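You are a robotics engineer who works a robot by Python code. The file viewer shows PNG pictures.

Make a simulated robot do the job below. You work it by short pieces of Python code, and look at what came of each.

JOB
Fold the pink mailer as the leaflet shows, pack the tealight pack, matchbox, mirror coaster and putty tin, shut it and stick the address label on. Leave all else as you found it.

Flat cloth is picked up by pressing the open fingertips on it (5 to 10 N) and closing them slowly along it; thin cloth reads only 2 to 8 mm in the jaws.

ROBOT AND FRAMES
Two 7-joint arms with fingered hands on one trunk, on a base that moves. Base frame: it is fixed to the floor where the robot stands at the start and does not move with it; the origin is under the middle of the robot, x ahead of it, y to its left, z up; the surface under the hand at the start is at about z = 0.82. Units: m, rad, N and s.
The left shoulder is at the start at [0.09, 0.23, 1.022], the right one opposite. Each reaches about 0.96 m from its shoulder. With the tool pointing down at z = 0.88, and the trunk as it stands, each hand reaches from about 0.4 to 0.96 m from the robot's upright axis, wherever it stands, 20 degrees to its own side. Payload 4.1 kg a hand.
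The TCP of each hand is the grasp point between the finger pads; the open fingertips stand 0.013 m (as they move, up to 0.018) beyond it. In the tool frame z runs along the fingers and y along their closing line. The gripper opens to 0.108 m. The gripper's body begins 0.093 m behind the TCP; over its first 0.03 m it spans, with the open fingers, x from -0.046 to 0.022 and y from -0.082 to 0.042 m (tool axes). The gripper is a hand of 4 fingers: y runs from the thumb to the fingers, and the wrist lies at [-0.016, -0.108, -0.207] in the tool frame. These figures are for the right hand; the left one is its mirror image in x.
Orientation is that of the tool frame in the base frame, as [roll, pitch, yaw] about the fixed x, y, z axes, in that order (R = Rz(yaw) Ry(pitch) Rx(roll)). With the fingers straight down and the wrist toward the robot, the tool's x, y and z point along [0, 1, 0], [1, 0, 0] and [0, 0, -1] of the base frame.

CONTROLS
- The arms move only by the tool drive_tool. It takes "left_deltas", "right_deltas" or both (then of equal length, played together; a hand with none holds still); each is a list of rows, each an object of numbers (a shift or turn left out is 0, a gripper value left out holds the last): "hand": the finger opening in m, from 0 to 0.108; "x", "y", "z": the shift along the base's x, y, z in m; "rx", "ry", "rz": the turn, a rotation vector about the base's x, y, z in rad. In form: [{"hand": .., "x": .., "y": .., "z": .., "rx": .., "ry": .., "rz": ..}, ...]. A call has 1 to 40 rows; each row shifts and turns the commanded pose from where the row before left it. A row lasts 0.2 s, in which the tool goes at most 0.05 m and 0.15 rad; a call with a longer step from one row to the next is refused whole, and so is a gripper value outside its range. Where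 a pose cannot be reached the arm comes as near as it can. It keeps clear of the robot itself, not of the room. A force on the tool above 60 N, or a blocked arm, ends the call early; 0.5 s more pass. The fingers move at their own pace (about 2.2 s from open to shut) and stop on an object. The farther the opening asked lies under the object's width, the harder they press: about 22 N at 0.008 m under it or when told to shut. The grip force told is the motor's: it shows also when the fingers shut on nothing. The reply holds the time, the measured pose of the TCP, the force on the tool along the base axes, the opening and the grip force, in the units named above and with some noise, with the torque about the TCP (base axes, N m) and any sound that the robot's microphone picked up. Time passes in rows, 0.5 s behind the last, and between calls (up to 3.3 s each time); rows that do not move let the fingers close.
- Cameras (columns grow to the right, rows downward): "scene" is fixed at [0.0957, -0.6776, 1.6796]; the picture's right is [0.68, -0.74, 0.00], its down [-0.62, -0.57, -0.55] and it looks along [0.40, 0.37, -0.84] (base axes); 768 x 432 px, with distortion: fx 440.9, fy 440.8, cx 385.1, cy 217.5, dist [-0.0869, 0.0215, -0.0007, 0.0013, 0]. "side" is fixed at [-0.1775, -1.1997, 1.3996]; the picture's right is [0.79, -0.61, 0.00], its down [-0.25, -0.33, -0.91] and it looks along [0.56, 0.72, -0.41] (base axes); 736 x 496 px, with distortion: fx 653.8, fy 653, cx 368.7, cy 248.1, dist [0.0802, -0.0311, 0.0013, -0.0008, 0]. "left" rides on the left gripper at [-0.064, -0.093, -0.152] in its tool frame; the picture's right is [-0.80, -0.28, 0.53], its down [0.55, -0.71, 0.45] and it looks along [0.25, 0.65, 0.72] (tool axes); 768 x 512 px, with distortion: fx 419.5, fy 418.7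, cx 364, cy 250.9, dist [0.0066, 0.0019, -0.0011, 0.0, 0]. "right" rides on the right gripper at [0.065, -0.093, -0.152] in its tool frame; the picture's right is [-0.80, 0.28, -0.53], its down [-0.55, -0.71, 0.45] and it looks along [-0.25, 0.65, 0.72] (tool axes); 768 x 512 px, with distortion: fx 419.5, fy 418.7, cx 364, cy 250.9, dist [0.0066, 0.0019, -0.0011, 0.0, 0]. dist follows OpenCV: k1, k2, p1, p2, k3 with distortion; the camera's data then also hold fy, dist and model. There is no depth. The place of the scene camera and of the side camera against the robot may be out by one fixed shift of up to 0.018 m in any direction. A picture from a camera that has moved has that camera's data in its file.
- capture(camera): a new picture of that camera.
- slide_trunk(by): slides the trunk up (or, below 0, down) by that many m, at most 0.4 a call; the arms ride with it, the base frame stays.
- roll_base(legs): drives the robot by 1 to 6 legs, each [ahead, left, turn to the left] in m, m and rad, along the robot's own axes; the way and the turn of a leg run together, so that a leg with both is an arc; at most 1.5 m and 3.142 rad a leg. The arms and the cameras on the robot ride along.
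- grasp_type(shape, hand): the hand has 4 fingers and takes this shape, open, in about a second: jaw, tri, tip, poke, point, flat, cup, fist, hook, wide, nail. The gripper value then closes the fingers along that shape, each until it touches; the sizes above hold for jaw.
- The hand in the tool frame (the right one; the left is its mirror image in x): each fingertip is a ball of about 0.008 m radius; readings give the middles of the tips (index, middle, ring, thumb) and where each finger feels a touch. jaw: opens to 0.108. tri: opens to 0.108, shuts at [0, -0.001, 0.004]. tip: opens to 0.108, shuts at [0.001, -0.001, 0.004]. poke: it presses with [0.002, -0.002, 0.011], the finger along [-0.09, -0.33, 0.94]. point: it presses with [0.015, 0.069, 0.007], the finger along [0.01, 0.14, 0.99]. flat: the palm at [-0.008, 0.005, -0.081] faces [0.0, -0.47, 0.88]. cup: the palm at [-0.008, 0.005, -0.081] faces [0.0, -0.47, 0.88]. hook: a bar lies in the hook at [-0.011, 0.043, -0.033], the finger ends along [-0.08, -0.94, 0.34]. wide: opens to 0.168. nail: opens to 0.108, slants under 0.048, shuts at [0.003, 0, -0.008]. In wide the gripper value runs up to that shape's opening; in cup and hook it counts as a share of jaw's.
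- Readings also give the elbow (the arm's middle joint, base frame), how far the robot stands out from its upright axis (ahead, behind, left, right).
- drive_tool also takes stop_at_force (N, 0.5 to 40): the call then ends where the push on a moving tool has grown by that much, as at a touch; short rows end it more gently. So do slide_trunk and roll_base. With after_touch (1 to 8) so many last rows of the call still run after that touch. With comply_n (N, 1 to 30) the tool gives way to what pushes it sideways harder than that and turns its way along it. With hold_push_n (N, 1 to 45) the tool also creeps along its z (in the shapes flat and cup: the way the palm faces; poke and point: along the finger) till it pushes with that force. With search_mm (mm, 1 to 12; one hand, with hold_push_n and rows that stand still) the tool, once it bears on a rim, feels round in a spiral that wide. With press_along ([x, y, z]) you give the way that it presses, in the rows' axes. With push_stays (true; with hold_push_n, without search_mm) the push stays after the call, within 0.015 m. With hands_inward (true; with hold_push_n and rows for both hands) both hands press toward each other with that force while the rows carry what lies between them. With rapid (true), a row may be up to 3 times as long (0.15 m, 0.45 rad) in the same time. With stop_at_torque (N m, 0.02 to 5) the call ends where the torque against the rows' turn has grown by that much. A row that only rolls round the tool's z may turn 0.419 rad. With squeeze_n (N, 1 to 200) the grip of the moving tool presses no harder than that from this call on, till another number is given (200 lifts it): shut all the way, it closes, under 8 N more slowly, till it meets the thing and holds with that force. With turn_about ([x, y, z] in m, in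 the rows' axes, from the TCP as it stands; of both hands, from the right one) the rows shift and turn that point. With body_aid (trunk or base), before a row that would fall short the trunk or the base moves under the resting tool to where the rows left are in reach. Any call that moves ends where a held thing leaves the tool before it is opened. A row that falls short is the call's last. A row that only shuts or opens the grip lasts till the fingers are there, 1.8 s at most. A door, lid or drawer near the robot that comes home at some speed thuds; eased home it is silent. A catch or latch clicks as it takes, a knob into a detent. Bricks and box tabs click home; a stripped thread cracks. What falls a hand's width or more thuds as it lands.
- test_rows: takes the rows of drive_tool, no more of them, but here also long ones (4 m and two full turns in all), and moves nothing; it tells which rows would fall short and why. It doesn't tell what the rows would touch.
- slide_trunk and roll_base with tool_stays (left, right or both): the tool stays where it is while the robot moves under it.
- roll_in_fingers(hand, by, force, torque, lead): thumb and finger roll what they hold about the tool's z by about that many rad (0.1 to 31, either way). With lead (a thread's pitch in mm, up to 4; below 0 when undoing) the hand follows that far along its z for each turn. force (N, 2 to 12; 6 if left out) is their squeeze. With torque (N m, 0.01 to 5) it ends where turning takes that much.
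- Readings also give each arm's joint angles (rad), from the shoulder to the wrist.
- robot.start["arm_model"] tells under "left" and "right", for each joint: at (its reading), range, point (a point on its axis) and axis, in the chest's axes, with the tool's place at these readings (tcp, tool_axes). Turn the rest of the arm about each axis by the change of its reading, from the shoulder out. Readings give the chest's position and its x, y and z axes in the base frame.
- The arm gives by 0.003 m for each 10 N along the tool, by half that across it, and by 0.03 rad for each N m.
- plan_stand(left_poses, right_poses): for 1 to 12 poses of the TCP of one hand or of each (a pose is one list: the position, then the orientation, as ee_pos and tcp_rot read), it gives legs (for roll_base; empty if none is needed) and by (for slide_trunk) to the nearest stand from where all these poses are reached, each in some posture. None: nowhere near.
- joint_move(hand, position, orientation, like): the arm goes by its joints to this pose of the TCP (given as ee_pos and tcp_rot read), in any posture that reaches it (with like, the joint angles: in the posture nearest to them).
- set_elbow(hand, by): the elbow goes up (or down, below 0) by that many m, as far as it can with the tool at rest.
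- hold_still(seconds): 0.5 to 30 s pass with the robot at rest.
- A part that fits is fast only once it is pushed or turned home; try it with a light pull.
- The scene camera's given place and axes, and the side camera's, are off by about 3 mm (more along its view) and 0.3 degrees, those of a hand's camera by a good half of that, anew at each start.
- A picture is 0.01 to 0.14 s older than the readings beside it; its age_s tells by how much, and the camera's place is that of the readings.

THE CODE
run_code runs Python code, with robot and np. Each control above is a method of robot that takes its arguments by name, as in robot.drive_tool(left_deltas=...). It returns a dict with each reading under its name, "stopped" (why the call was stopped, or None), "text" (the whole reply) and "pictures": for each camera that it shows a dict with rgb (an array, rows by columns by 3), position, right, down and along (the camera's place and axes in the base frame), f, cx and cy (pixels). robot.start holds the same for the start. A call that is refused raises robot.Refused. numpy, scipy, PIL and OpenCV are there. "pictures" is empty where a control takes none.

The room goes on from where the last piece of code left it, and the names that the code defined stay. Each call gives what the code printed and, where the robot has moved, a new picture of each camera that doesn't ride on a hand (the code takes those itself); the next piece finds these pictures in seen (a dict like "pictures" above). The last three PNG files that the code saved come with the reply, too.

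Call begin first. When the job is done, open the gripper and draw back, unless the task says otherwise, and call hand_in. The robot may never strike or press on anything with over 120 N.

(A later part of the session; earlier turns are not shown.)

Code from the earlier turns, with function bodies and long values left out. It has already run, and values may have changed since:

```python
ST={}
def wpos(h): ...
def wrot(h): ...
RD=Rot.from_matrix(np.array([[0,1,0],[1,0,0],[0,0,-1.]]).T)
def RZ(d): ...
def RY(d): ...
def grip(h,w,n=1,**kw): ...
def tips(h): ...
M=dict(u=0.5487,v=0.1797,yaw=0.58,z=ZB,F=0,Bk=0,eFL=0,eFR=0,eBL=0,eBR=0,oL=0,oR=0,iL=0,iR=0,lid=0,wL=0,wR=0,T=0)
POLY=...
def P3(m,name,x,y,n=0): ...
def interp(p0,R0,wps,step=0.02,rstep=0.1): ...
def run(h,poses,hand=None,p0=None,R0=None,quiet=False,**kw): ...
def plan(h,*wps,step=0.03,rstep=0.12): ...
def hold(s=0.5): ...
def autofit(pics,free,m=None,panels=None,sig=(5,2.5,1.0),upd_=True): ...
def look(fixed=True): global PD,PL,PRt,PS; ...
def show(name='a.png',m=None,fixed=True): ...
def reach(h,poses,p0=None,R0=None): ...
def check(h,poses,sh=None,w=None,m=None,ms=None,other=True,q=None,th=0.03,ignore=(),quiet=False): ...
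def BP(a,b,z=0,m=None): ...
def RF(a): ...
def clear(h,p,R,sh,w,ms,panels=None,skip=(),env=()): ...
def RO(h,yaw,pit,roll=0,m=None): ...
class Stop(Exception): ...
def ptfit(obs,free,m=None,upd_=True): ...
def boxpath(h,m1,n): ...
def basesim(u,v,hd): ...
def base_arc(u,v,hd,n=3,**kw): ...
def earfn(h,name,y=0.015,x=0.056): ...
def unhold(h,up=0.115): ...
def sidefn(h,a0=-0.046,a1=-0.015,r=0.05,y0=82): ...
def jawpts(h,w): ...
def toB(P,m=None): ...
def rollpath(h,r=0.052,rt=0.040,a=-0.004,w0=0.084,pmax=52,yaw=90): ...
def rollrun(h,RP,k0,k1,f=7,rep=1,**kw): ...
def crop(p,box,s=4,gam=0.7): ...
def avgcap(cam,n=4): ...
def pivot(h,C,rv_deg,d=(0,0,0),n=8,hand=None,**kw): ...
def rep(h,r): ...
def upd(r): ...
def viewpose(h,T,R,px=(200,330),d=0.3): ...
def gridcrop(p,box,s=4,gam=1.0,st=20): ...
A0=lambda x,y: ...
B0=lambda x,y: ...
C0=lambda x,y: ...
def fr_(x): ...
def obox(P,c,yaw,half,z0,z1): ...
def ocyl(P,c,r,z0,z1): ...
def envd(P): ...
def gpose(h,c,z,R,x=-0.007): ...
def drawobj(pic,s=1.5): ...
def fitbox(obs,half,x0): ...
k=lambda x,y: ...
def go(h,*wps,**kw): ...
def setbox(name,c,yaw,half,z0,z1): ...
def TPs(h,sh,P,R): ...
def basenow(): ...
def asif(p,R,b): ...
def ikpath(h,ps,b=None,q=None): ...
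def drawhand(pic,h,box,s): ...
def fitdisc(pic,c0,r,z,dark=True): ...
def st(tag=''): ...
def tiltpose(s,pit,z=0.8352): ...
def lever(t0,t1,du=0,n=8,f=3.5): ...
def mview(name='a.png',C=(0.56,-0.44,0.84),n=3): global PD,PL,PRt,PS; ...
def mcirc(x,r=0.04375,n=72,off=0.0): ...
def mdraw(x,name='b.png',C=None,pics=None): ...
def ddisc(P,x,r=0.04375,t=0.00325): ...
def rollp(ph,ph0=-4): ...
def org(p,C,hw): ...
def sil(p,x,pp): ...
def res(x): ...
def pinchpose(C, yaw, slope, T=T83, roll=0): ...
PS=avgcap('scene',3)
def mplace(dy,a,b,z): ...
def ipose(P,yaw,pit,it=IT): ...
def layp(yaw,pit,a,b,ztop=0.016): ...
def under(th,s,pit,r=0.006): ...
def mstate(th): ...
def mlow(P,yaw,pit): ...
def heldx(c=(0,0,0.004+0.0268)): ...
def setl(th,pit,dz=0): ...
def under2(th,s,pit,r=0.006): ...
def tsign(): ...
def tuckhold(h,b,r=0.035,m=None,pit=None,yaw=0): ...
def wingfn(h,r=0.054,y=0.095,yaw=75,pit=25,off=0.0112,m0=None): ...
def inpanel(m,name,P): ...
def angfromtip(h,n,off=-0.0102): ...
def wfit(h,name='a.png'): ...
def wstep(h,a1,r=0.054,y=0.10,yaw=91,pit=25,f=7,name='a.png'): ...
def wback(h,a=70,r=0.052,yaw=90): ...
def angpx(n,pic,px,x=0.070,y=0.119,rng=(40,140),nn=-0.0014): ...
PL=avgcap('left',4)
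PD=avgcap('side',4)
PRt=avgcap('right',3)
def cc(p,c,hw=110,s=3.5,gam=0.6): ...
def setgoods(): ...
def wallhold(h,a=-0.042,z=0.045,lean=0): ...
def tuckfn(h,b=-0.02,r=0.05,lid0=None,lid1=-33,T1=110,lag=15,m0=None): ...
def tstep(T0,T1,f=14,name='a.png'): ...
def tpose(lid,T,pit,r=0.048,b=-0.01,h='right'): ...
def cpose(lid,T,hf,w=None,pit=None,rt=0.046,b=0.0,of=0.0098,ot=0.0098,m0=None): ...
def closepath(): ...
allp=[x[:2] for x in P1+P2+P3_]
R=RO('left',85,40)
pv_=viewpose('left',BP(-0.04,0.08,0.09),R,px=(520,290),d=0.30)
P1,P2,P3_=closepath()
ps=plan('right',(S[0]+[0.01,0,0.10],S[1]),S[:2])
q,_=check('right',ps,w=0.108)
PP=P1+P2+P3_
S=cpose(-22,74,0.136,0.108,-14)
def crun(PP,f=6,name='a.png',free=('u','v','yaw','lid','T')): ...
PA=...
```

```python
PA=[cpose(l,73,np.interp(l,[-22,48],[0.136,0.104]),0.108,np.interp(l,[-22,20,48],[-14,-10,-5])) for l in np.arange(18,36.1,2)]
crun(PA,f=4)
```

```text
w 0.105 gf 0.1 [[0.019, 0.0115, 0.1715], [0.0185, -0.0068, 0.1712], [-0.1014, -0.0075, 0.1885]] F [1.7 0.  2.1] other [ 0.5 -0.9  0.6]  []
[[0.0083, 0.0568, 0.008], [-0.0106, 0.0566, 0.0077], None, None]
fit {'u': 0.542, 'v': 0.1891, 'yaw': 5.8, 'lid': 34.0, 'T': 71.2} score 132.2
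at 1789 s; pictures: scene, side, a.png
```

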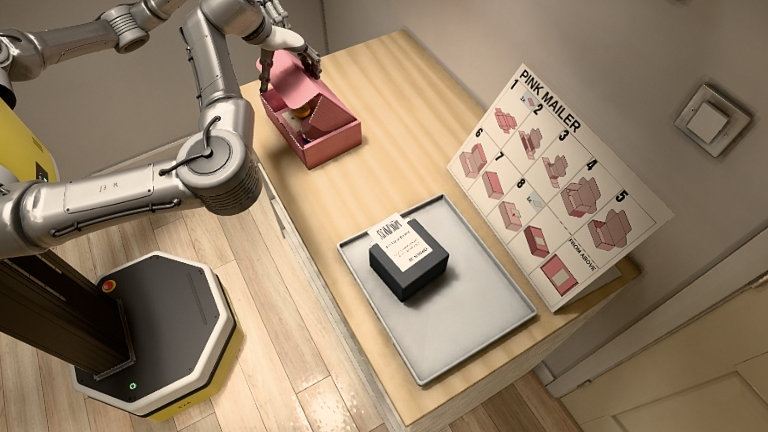

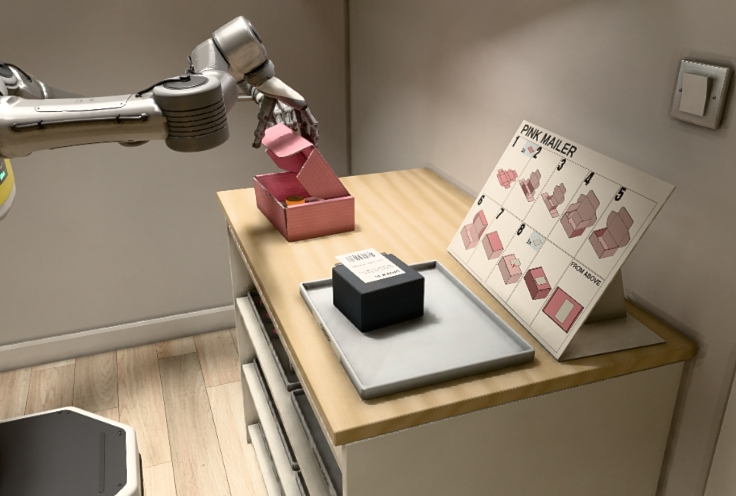

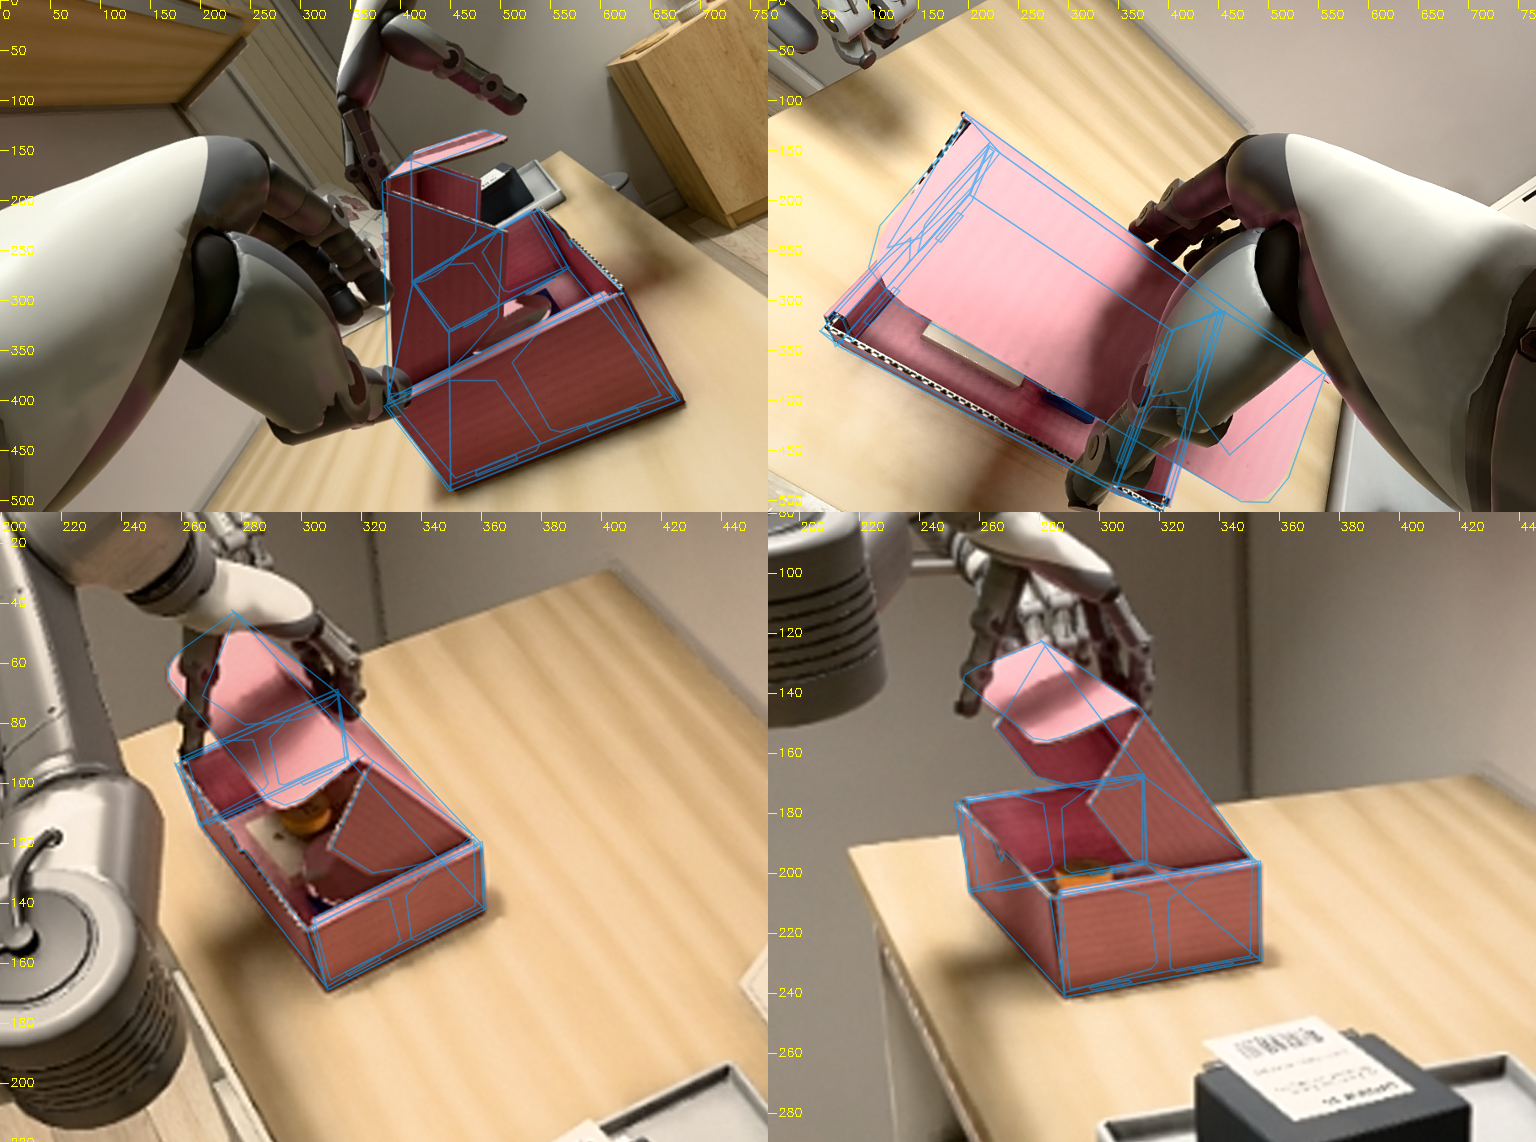

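```python
PA=[cpose(l,72,np.interp(l,[-22,48],[0.136,0.104]),0.108,np.interp(l,[-22,20,48],[-14,-10,-5]),of=0.0088) for l in np.arange(37,49.1,2)]
crun(PA,f=4);print(inpanel(M,'lid',tips('right')[1]),inpanel(M,'T',tips('right')[3]))
```

```text
w 0.106 gf 0.1 [[0.003, 0.012, 0.1535], [0.0044, -0.0059, 0.1526], [-0.1167, -0.0073, 0.1657]] F [1.7 0.  1.7] other [-0.1  0.7  0.3]  []
[[0.0087, 0.0563, 0.0089], None, None, None]
fit {'u': 0.5399, 'v': 0.1884, 'yaw': 4.3, 'lid': 46.9, 'T': 72.1} score 138.5
[ 0.1024 -0.0052 -0.0067] [ 0.0785 -0.0097 -0.0269]
at 1792 s; pictures: scene, side, a.png
```

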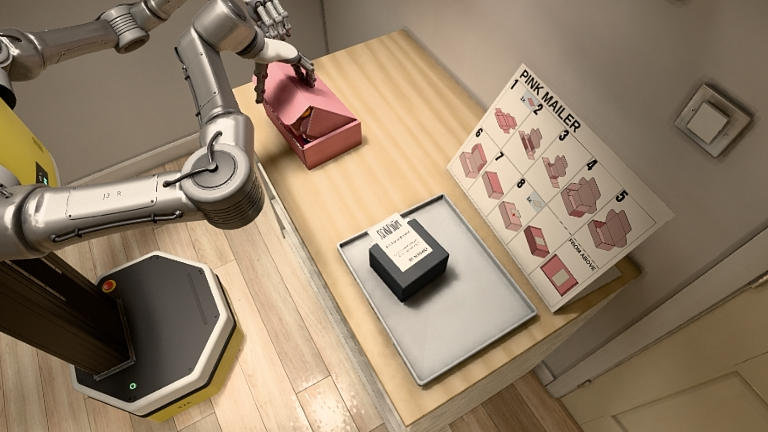

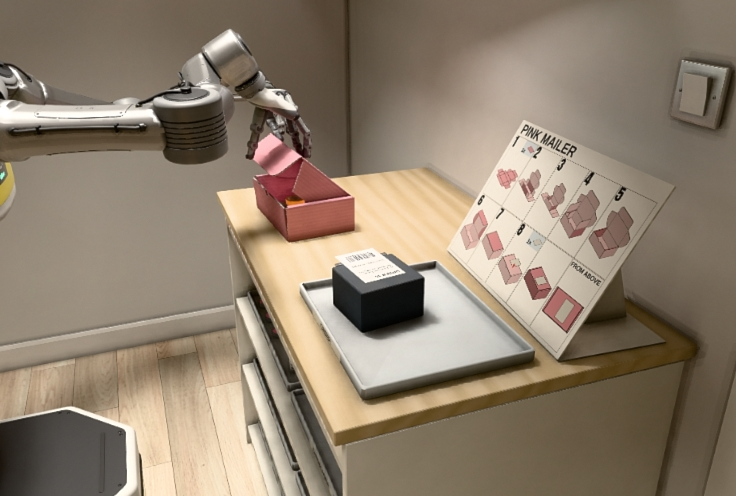

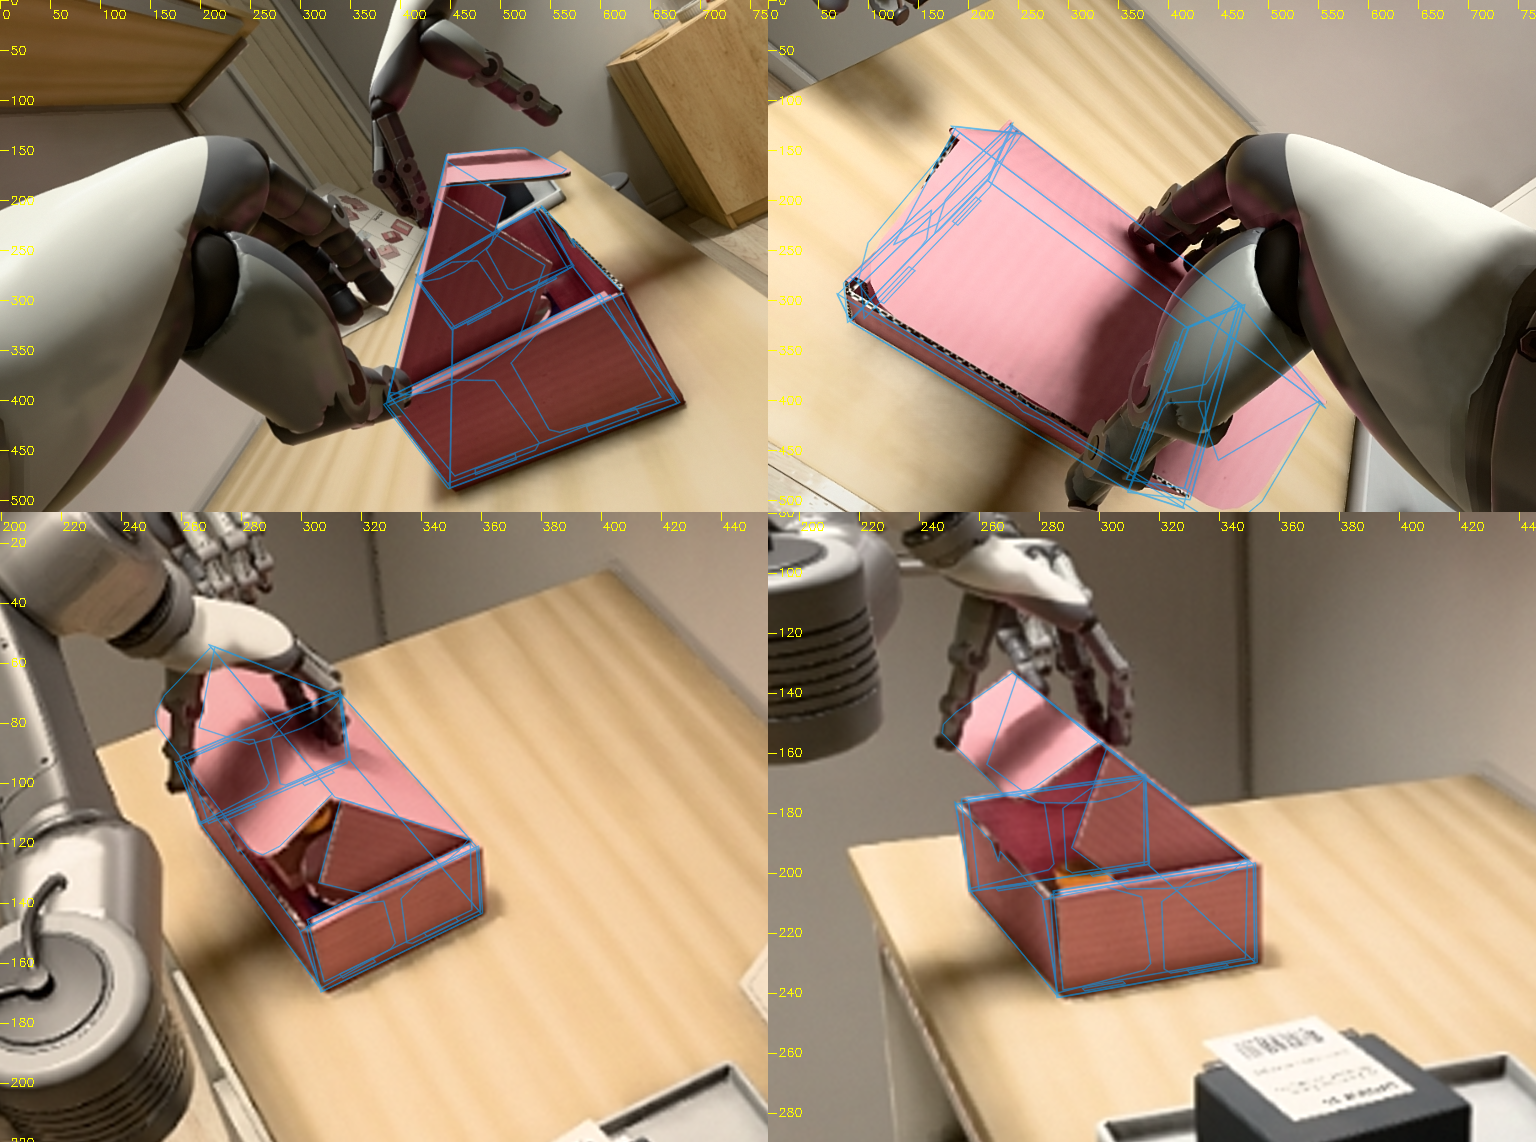

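```python
M.update(u=0.5422,yaw=5.0,v=0.1888,lid=48.5)
kw=dict(of=0.0088,ot=0.0088)
c=cpose(49,72,0.103,**kw);pc=np.degrees(np.arcsin(c[1].apply([0,1,0])[2]));print(c[2],pc)
PB=[cpose(49,72,0.103,w,np.interp(w,[c[2],0.108],[pc,-5]),**kw) for w in np.arange(0.103,c[2]+0.001,-0.004)]
T_=np.arange(72,110,0.25);W_=np.array([cpose(49,T,0.103,**kw)[2] for T in T_]);w=PB[-1][2]
while w-0.0035>W_[-1]:
    w-=0.0035;T=T_[np.argmin(abs(W_-w))];PB+=[cpose(49,T,0.103,w,**kw)]*2
print([(round(x[3]['T']),round(x[2],4)) for x in PB])
n=max(i for i,x in enumerate(PB) if x[3]['T']<93)+1
crun(PB[:n],f=6,free=('u','lid','T'));print(inpanel(M,'lid',tips('right')[1]),inpanel(M,'T',tips('right')[3]))
```

```text
0.06958561933794943 -5.470793113354208
[(72, 0.103), (72, 0.099), (72, 0.095), (72, 0.091), (72, 0.087), (72, 0.083), (72, 0.079), (72, 0.075), (72, 0.071), (78, 0.0675), (78, 0.0675), (86, 0.064), (86, 0.064), (94, 0.0605), (94, 0.0605), (100, 0.057), (100, 0.057), (107, 0.0535), (107, 0.0535)]
w 0.0667 gf 5.1 [[0.0064, 0.0118, 0.1524], [0.0084, -0.0087, 0.1528], [-0.0731, -0.0052, 0.152]] F [0.1 0.3 1.4] other [ 0.4 -0.4  1.1]  []
[[0.009, 0.0371, 0.0093], [-0.009, 0.0386, 0.0087], None, [-0.0039, -0.033, 0.0074]]
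fit {'u': 0.5412, 'lid': 46.3, 'T': 87.9} score 133.5
[ 0.1007 -0.0087 -0.0077] [ 0.0496 -0.0053 -0.0071]
at 1796 s; pictures: scene, side, a.png
```

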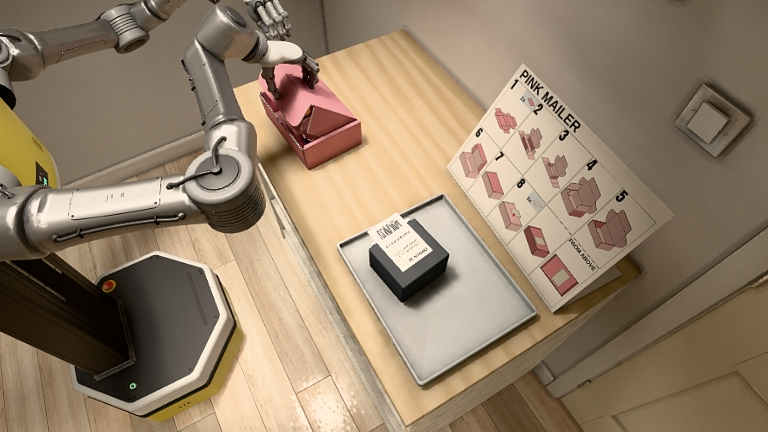

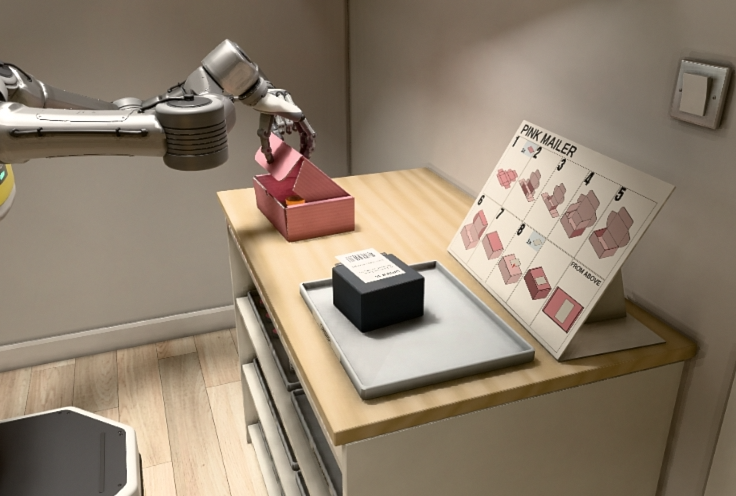

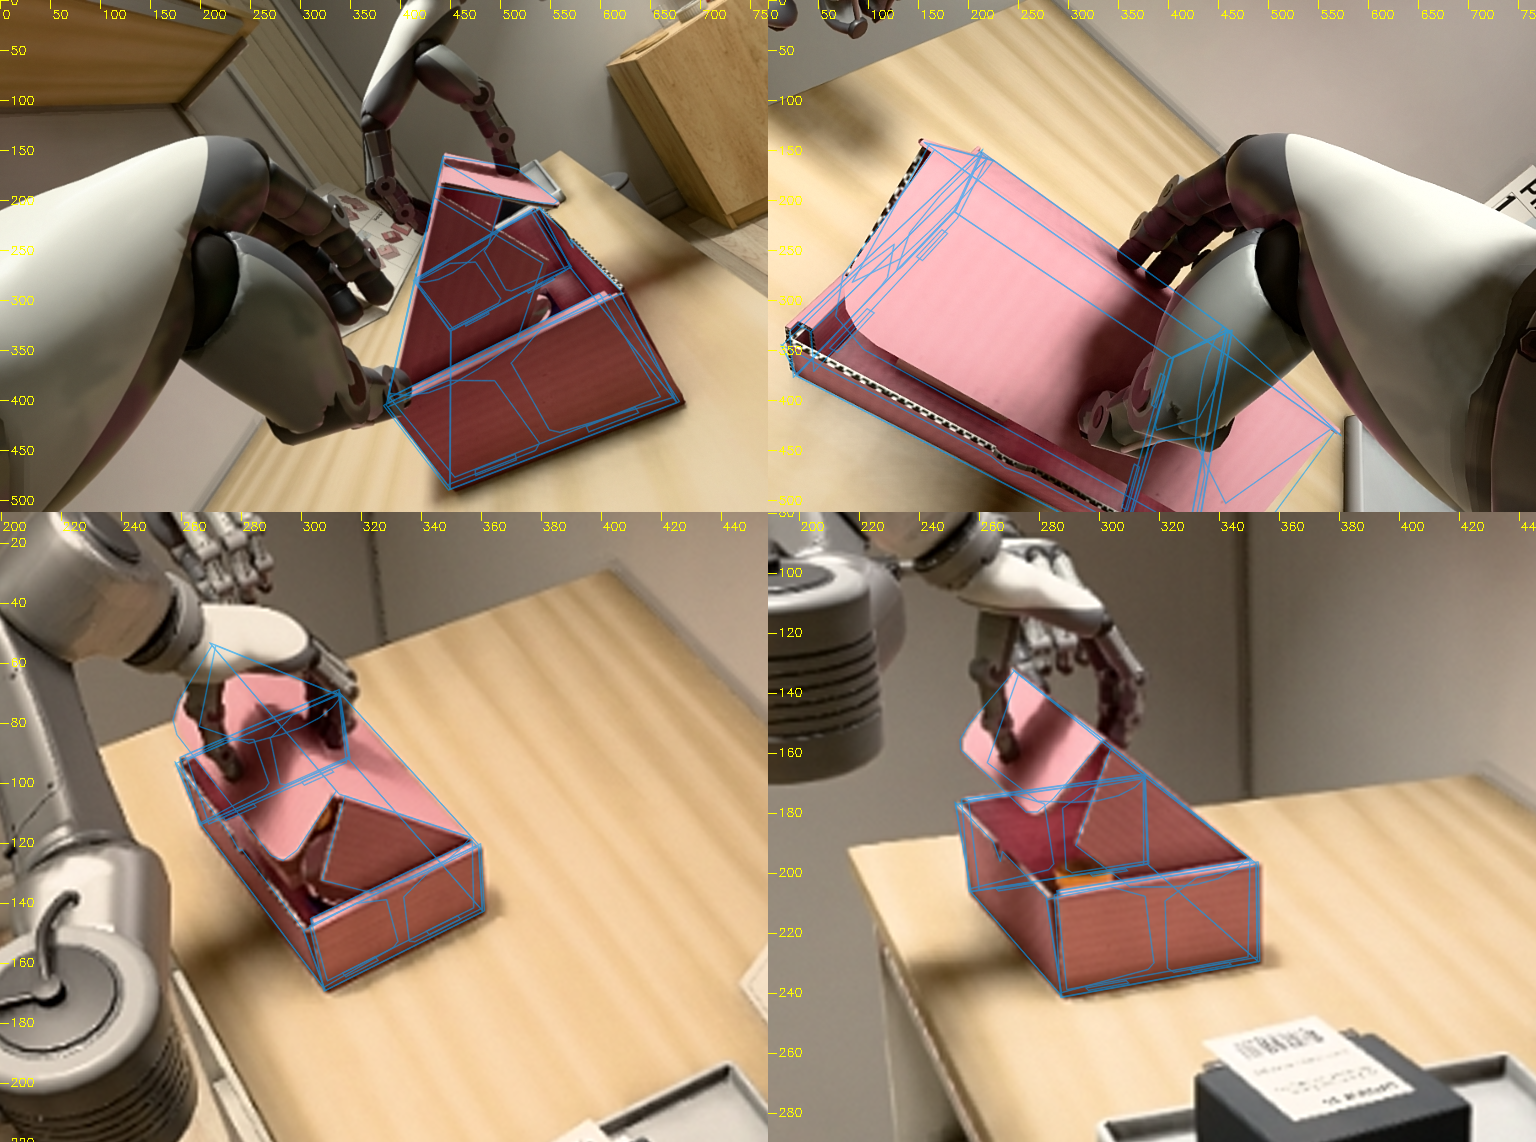

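```python
print(M)
print(n, len(PB))
st()
print(kw)
```

```text
{'u': 0.5411917180430443, 'v': 0.1888, 'yaw': 5.0, 'z': 0.8233, 'F': 84.90173251874592, 'Bk': 89.91936128797485, 'eFL': 90, 'eFR': 90, 'eBL': 90, 'eBR': 90, 'oL': 90, 'oR': 90, 'iL': 180, 'iR': 180, 'lid': 46.33568684463083, 'wL': 90, 'wR': 89, 'T': 87.87180087130652}
13 19
 w 0.0667 gf 5.1 tipz [0.9757 0.9753] d 0.0813 F [0.1 0.3 1.4] tcpz 0.9788 [[0.0099, 0.0418, 0.0041], [-0.0043, -0.0382, 0.0026]] [[0.009, 0.0371, 0.0093], [-0.0039, -0.033, 0.0074]]
{'of': 0.0088, 'ot': 0.0088}
at 1796 s; pictures: none, as the robot has not moved
```

```python
for x in PB[n:]: print(np.round(toB(x[0]),4), round(x[2],4), x[3]['lid'], x[3]['T'])
crun(PB[n:]); st()
```

```text
[-0.0328  0.0016  0.1526] 0.0605 49 93.5
[-0.0328  0.0016  0.1526] 0.0605 49 93.5
[-0.0311  0.0016  0.1505] 0.057 49 100.5
[-0.0311  0.0016  0.1505] 0.057 49 100.5
[-0.0292  0.0017  0.1488] 0.0535 49 107.0
[-0.0292  0.0017  0.1488] 0.0535 49 107.0
w 0.0533 gf 0.4 [[0.0034, 0.0116, 0.1498], [0.0033, -0.0077, 0.15], [-0.0649, -0.0032, 0.1362]] F [-2.2  0.5  2.1] other [-0.  -0.3  0.6]  []
[None, None, None, [-0.0026, -0.0277, 0.0071]]
fit {'u': 0.5414, 'v': 0.1891, 'yaw': 3.8, 'lid': 48.4, 'T': 107.1} score 123.2
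 w 0.0533 gf 0.4 tipz [0.9731 0.9595] d 0.0712 F [-2.2  0.6  2.1] tcpz 0.9697 [[0.0089, 0.0351, 0.0038], [-0.0035, -0.035, 0.0031]] [None, [-0.0026, -0.0277, 0.0071]]
at 1799 s; pictures: scene, side, a.png
```

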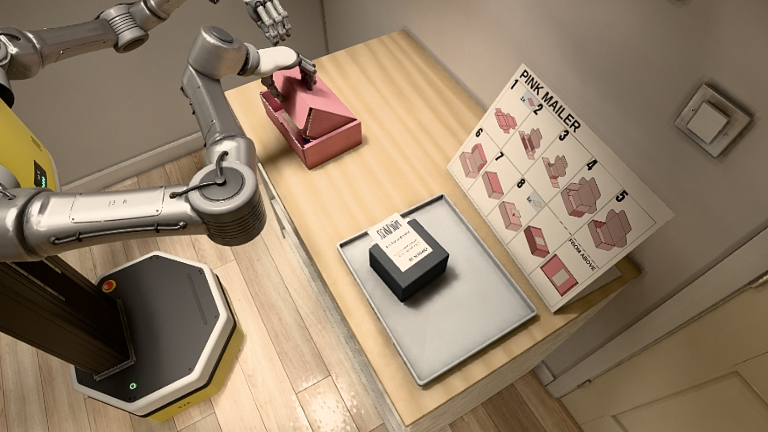

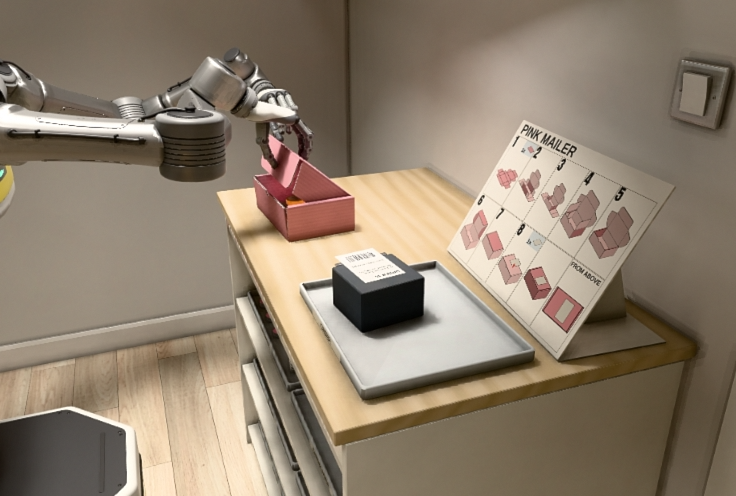

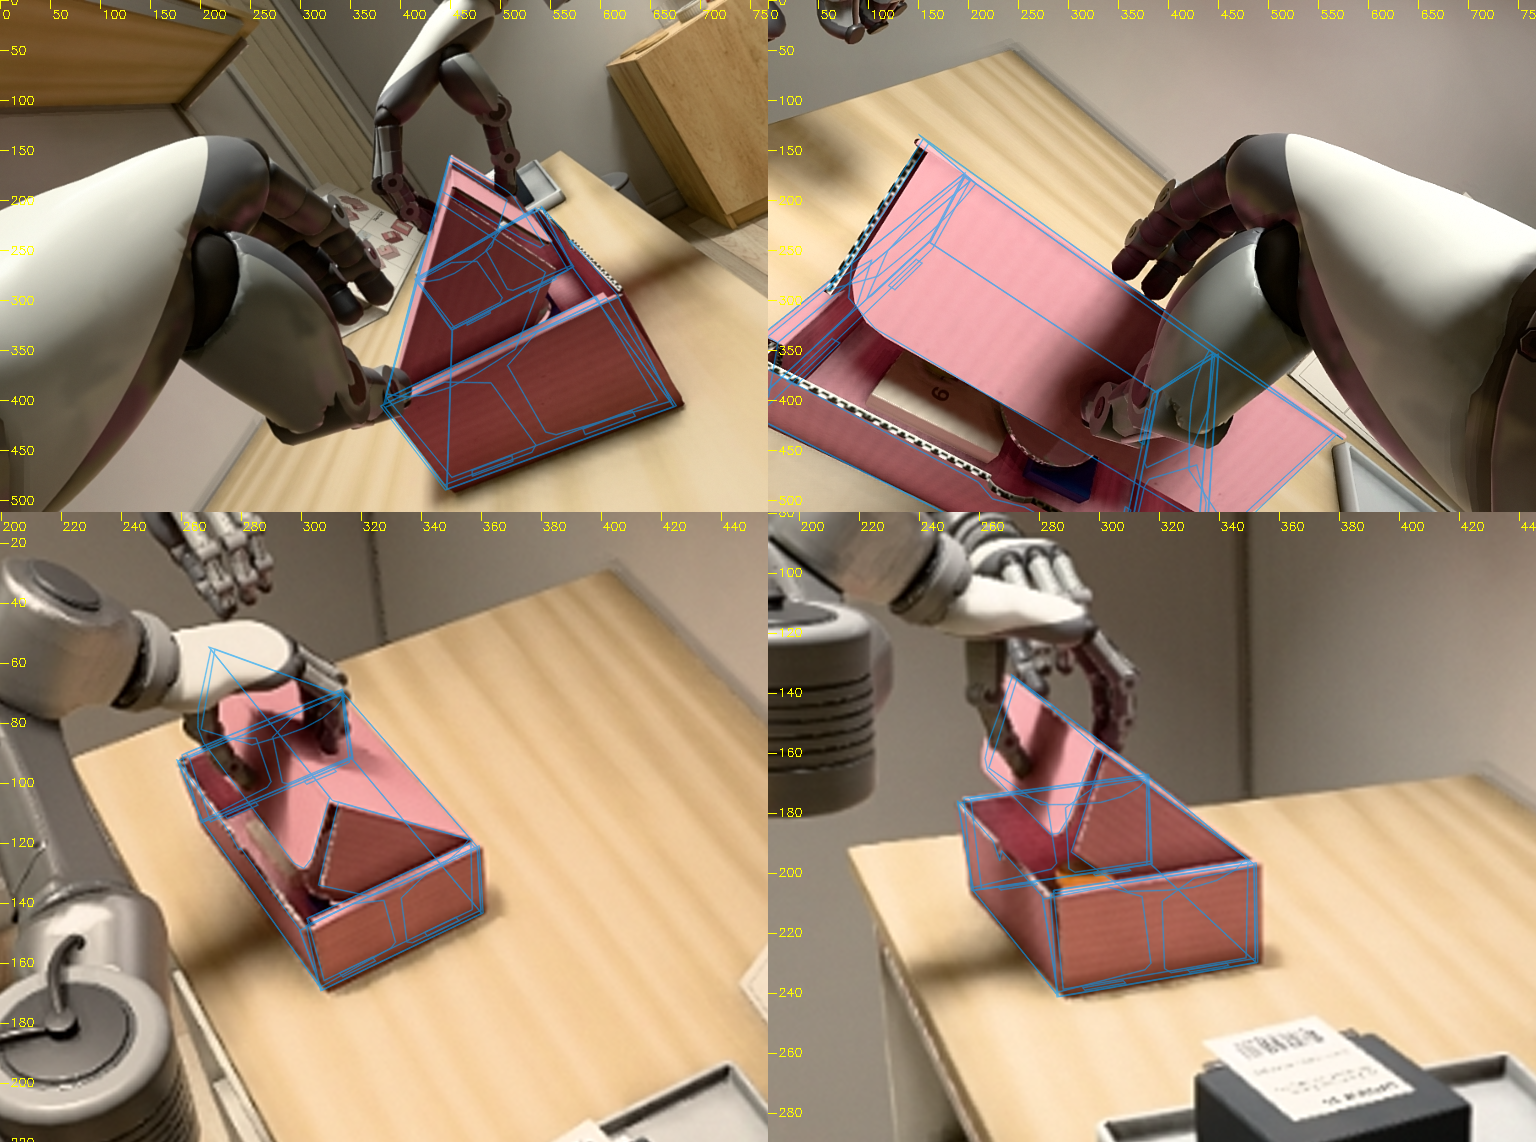

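```python
print(POLY['wL']);print(POLY['T'])
for T in (99,101,103,105,107):
    out=[]
    for l in range(56,70,2):
        p=toB(P3(dict(M,lid=l,T=T),'T',0.0735,0,-0.0028));out.append((l,round(p[0],4),round(p[2],4)))
    print(T,out)
print(toB(P3(M,'F',0.078,0.05,0)))
hold(1.0);st()
```

```text
[(0, 0.003), (0.012, 0.005), (0.026, 0.012), (0.04, 0.024), (0.053, 0.04), (0.07, 0.065), (0.07, 0.119), (0, 0.144)]
[(0, -0.103), (0.054, -0.103), (0.068, -0.097), (0.0735, -0.083), (0.0735, 0.083), (0.068, 0.097), (0.054, 0.103), (0, 0.103)]
99 [(56, np.float64(-0.0811), np.float64(0.0964)), (58, np.float64(-0.0817), np.float64(0.0908)), (60, np.float64(-0.082), np.float64(0.0853)), (62, np.float64(-0.0822), np.float64(0.0798)), (64, np.float64(-0.0822), np.float64(0.0742)), (66, np.float64(-0.082), np.float64(0.0687)), (68, np.float64(-0.0816), np.float64(0.0631))]
101 [(56, np.float64(-0.0788), np.float64(0.0952)), (58, np.float64(-0.0793), np.float64(0.0898)), (60, np.float64(-0.0797), np.float64(0.0843)), (62, np.float64(-0.0798), np.float64(0.0789)), (64, np.float64(-0.0797), np.float64(0.0734)), (66, np.float64(-0.0795), np.float64(0.0679)), (68, np.float64(-0.0791), np.float64(0.0625))]
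103 [(56, np.float64(-0.0765), np.float64(0.0942)), (58, np.float64(-0.077), np.float64(0.0888)), (60, np.float64(-0.0773), np.float64(0.0834)), (62, np.float64(-0.0774), np.float64(0.0781)), (64, np.float64(-0.0773), np.float64(0.0727)), (66, np.float64(-0.077), np.float64(0.0673)), (68, np.float64(-0.0766), np.float64(0.0619))]
105 [(56, np.float64(-0.0741), np.float64(0.0932)), (58, np.float64(-0.0746), np.float64(0.0879)), (60, np.float64(-0.0748), np.float64(0.0826)), (62, np.float64(-0.0749), np.float64(0.0773)), (64, np.float64(-0.0748), np.float64(0.0721)), (66, np.float64(-0.0745), np.float64(0.0668)), (68, np.float64(-0.074), np.float64(0.0615))]
107 [(56, np.float64(-0.0717), np.float64(0.0923)), (58, np.float64(-0.0721), np.float64(0.0871)), (60, np.float64(-0.0724), np.float64(0.0819)), (62, np.float64(-0.0724), np.float64(0.0767)), (64, np.float64(-0.0723), np.float64(0.0715)), (66, np.float64(-0.072), np.float64(0.0663)), (68, np.float64(-0.0715), np.float64(0.0611))]
[-0.0836  0.05    0.0777]
 w 0.0532 gf 0.2 tipz [0.973  0.9594] d 0.0712 F [-1.6 -0.5  1.7] tcpz 0.9696 [[0.0089, 0.0351, 0.0038], [-0.0035, -0.035, 0.0031]] [None, [-0.003, -0.0288, 0.0074]]
at 1800 s; pictures: scene, side
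```

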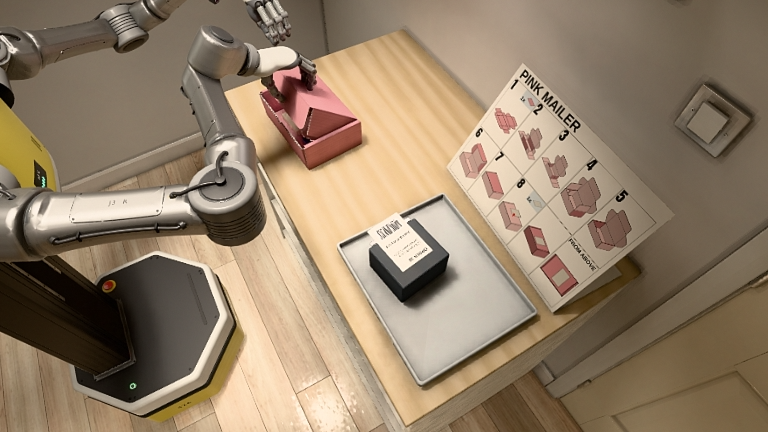

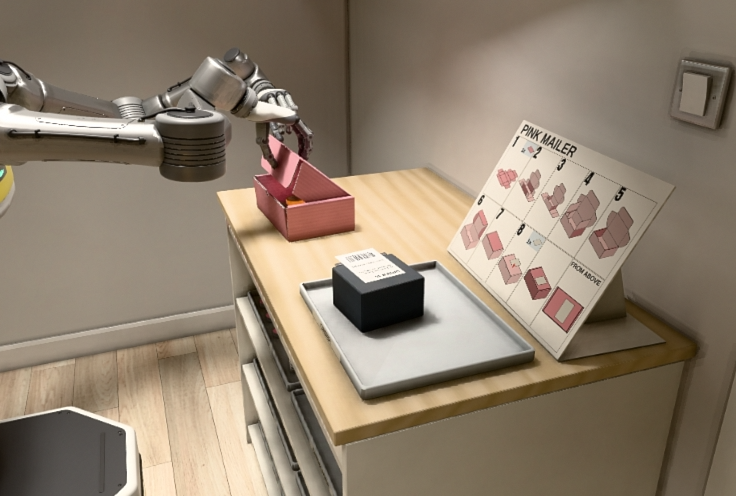

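```python
print(M['yaw'])
PP=[cpose(l,107,0.103,**kw) for l in (50,51.5,53,54.5,56,57.5,59)]
for x in PP: print(np.round(toB(x[0]),4), round(x[2],4))
print(np.round(toB(wpos('right')),4))
PP=[(x[0],x[1],0.0535,x[3]) for x in PP]
crun(PP); st()
```

```text
3.8413804152392705
[-0.0314  0.0018  0.1469] 0.0535
[-0.0332  0.0018  0.1441] 0.0535
[-0.0349  0.0018  0.1412] 0.0535
[-0.0365  0.0018  0.1382] 0.0535
[-0.0381  0.0018  0.1352] 0.0535
[-0.0395  0.0018  0.1322] 0.0535
[-0.0409  0.0018  0.1291] 0.0535
[-0.0316  0.0005  0.1463]
w 0.0546 gf 0.1 [[0.0044, 0.0105, 0.1516], [0.0044, -0.0087, 0.1518], [-0.0649, -0.0039, 0.1371]] F [-2.   0.9  1.9] other [-0.  -0.2  0.2] stopped in row 3 (right hand): the held thing left the tool; []
[[0.009, 0.0292, 0.009], None, None, [-0.0033, -0.0304, 0.0071]]
fit {'u': 0.5414, 'v': 0.1885, 'yaw': 4.4, 'lid': 47.2, 'T': 101.7} score 137.5
Traceback (most recent call last):
  File "code247", line 6, in <module>
    crun(PP); st()
    ~~~~^^^^
  File "code240", line 8, in crun
    if r['stopped']: raise Stop(r['stopped'])
                     ^^^^^^^^^^^^^^^^^^^^^^^^
Stop: stopped in row 3 (right hand): the held thing left the tool; the commanded pose is now the measured one
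at 1801 s; pictures: scene, side, a.png
```

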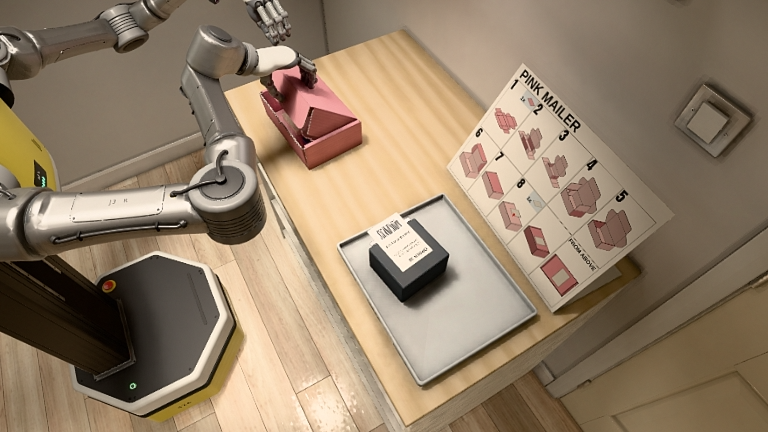

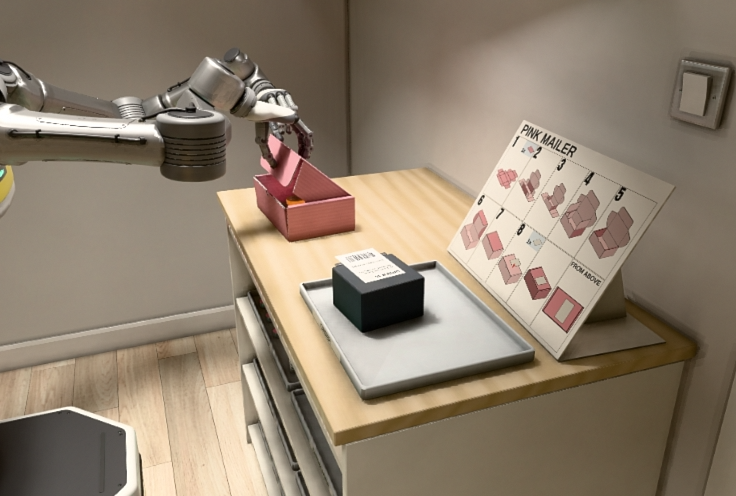

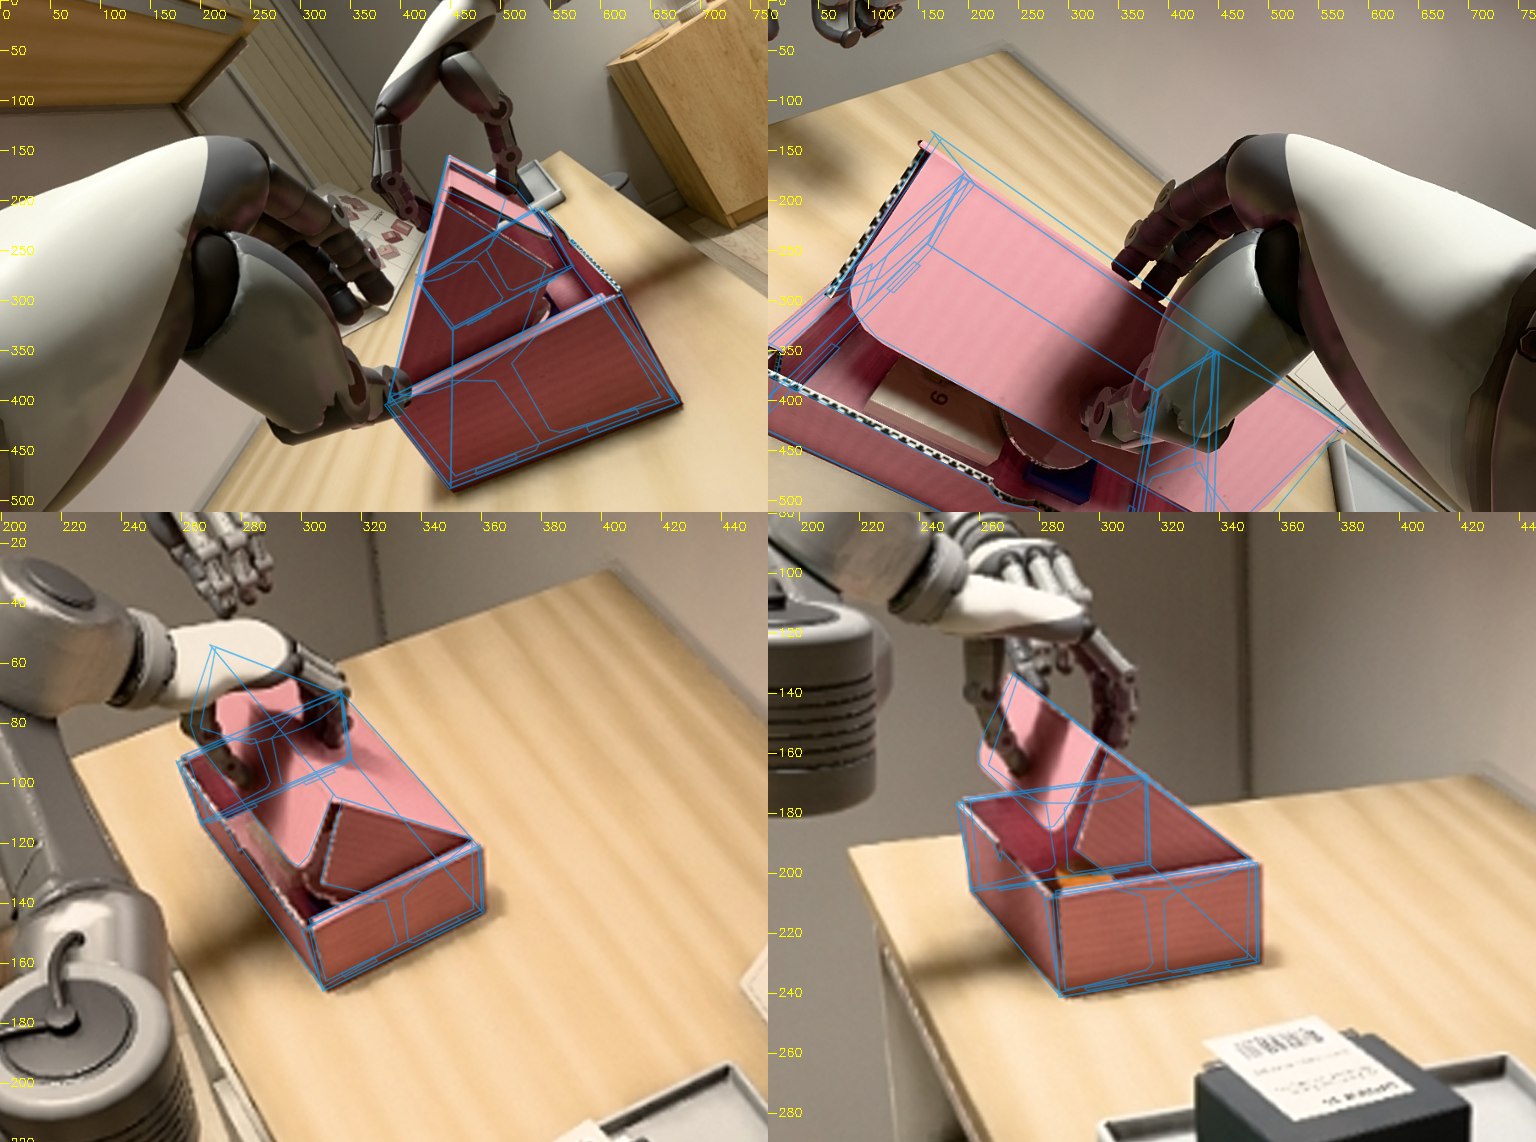

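```python
M['yaw']=4.3
PP=[cpose(l,107,0.103,**kw) for l in (51.5,53,54.5,56,57.5,59)]
PP=[(x[0],x[1],0.0535,x[3]) for x in PP]
crun(PP,free=('u','v','yaw','lid','T')); st()
```

```text
w 0.0526 gf 0.0 [[-0.008, 0.0146, 0.1373], [-0.0074, -0.005, 0.1388], [-0.0723, -0.0007, 0.1135]] F [-2.3 -0.5  1.8] other [ 0.1 -0.1 -0.3]  []
[[0.0092, 0.0291, 0.0082], [-0.0103, 0.0286, 0.0086], None, [-0.003, -0.0303, 0.0066]]
fit {'u': 0.5434, 'v': 0.1892, 'yaw': 5.2, 'lid': 57.4, 'T': 104.4} score 122.9
 w 0.0526 gf 0.0 tipz [0.9606 0.9368] d 0.0702 F [-2.3 -0.4  1.8] tcpz 0.9528 [[0.0095, 0.0339, 0.0051], [-0.0027, -0.0352, 0.0032]] [[0.0092, 0.0291, 0.0082], [-0.003, -0.0303, 0.0066]]
at 1804 s; pictures: scene, side, a.png
```

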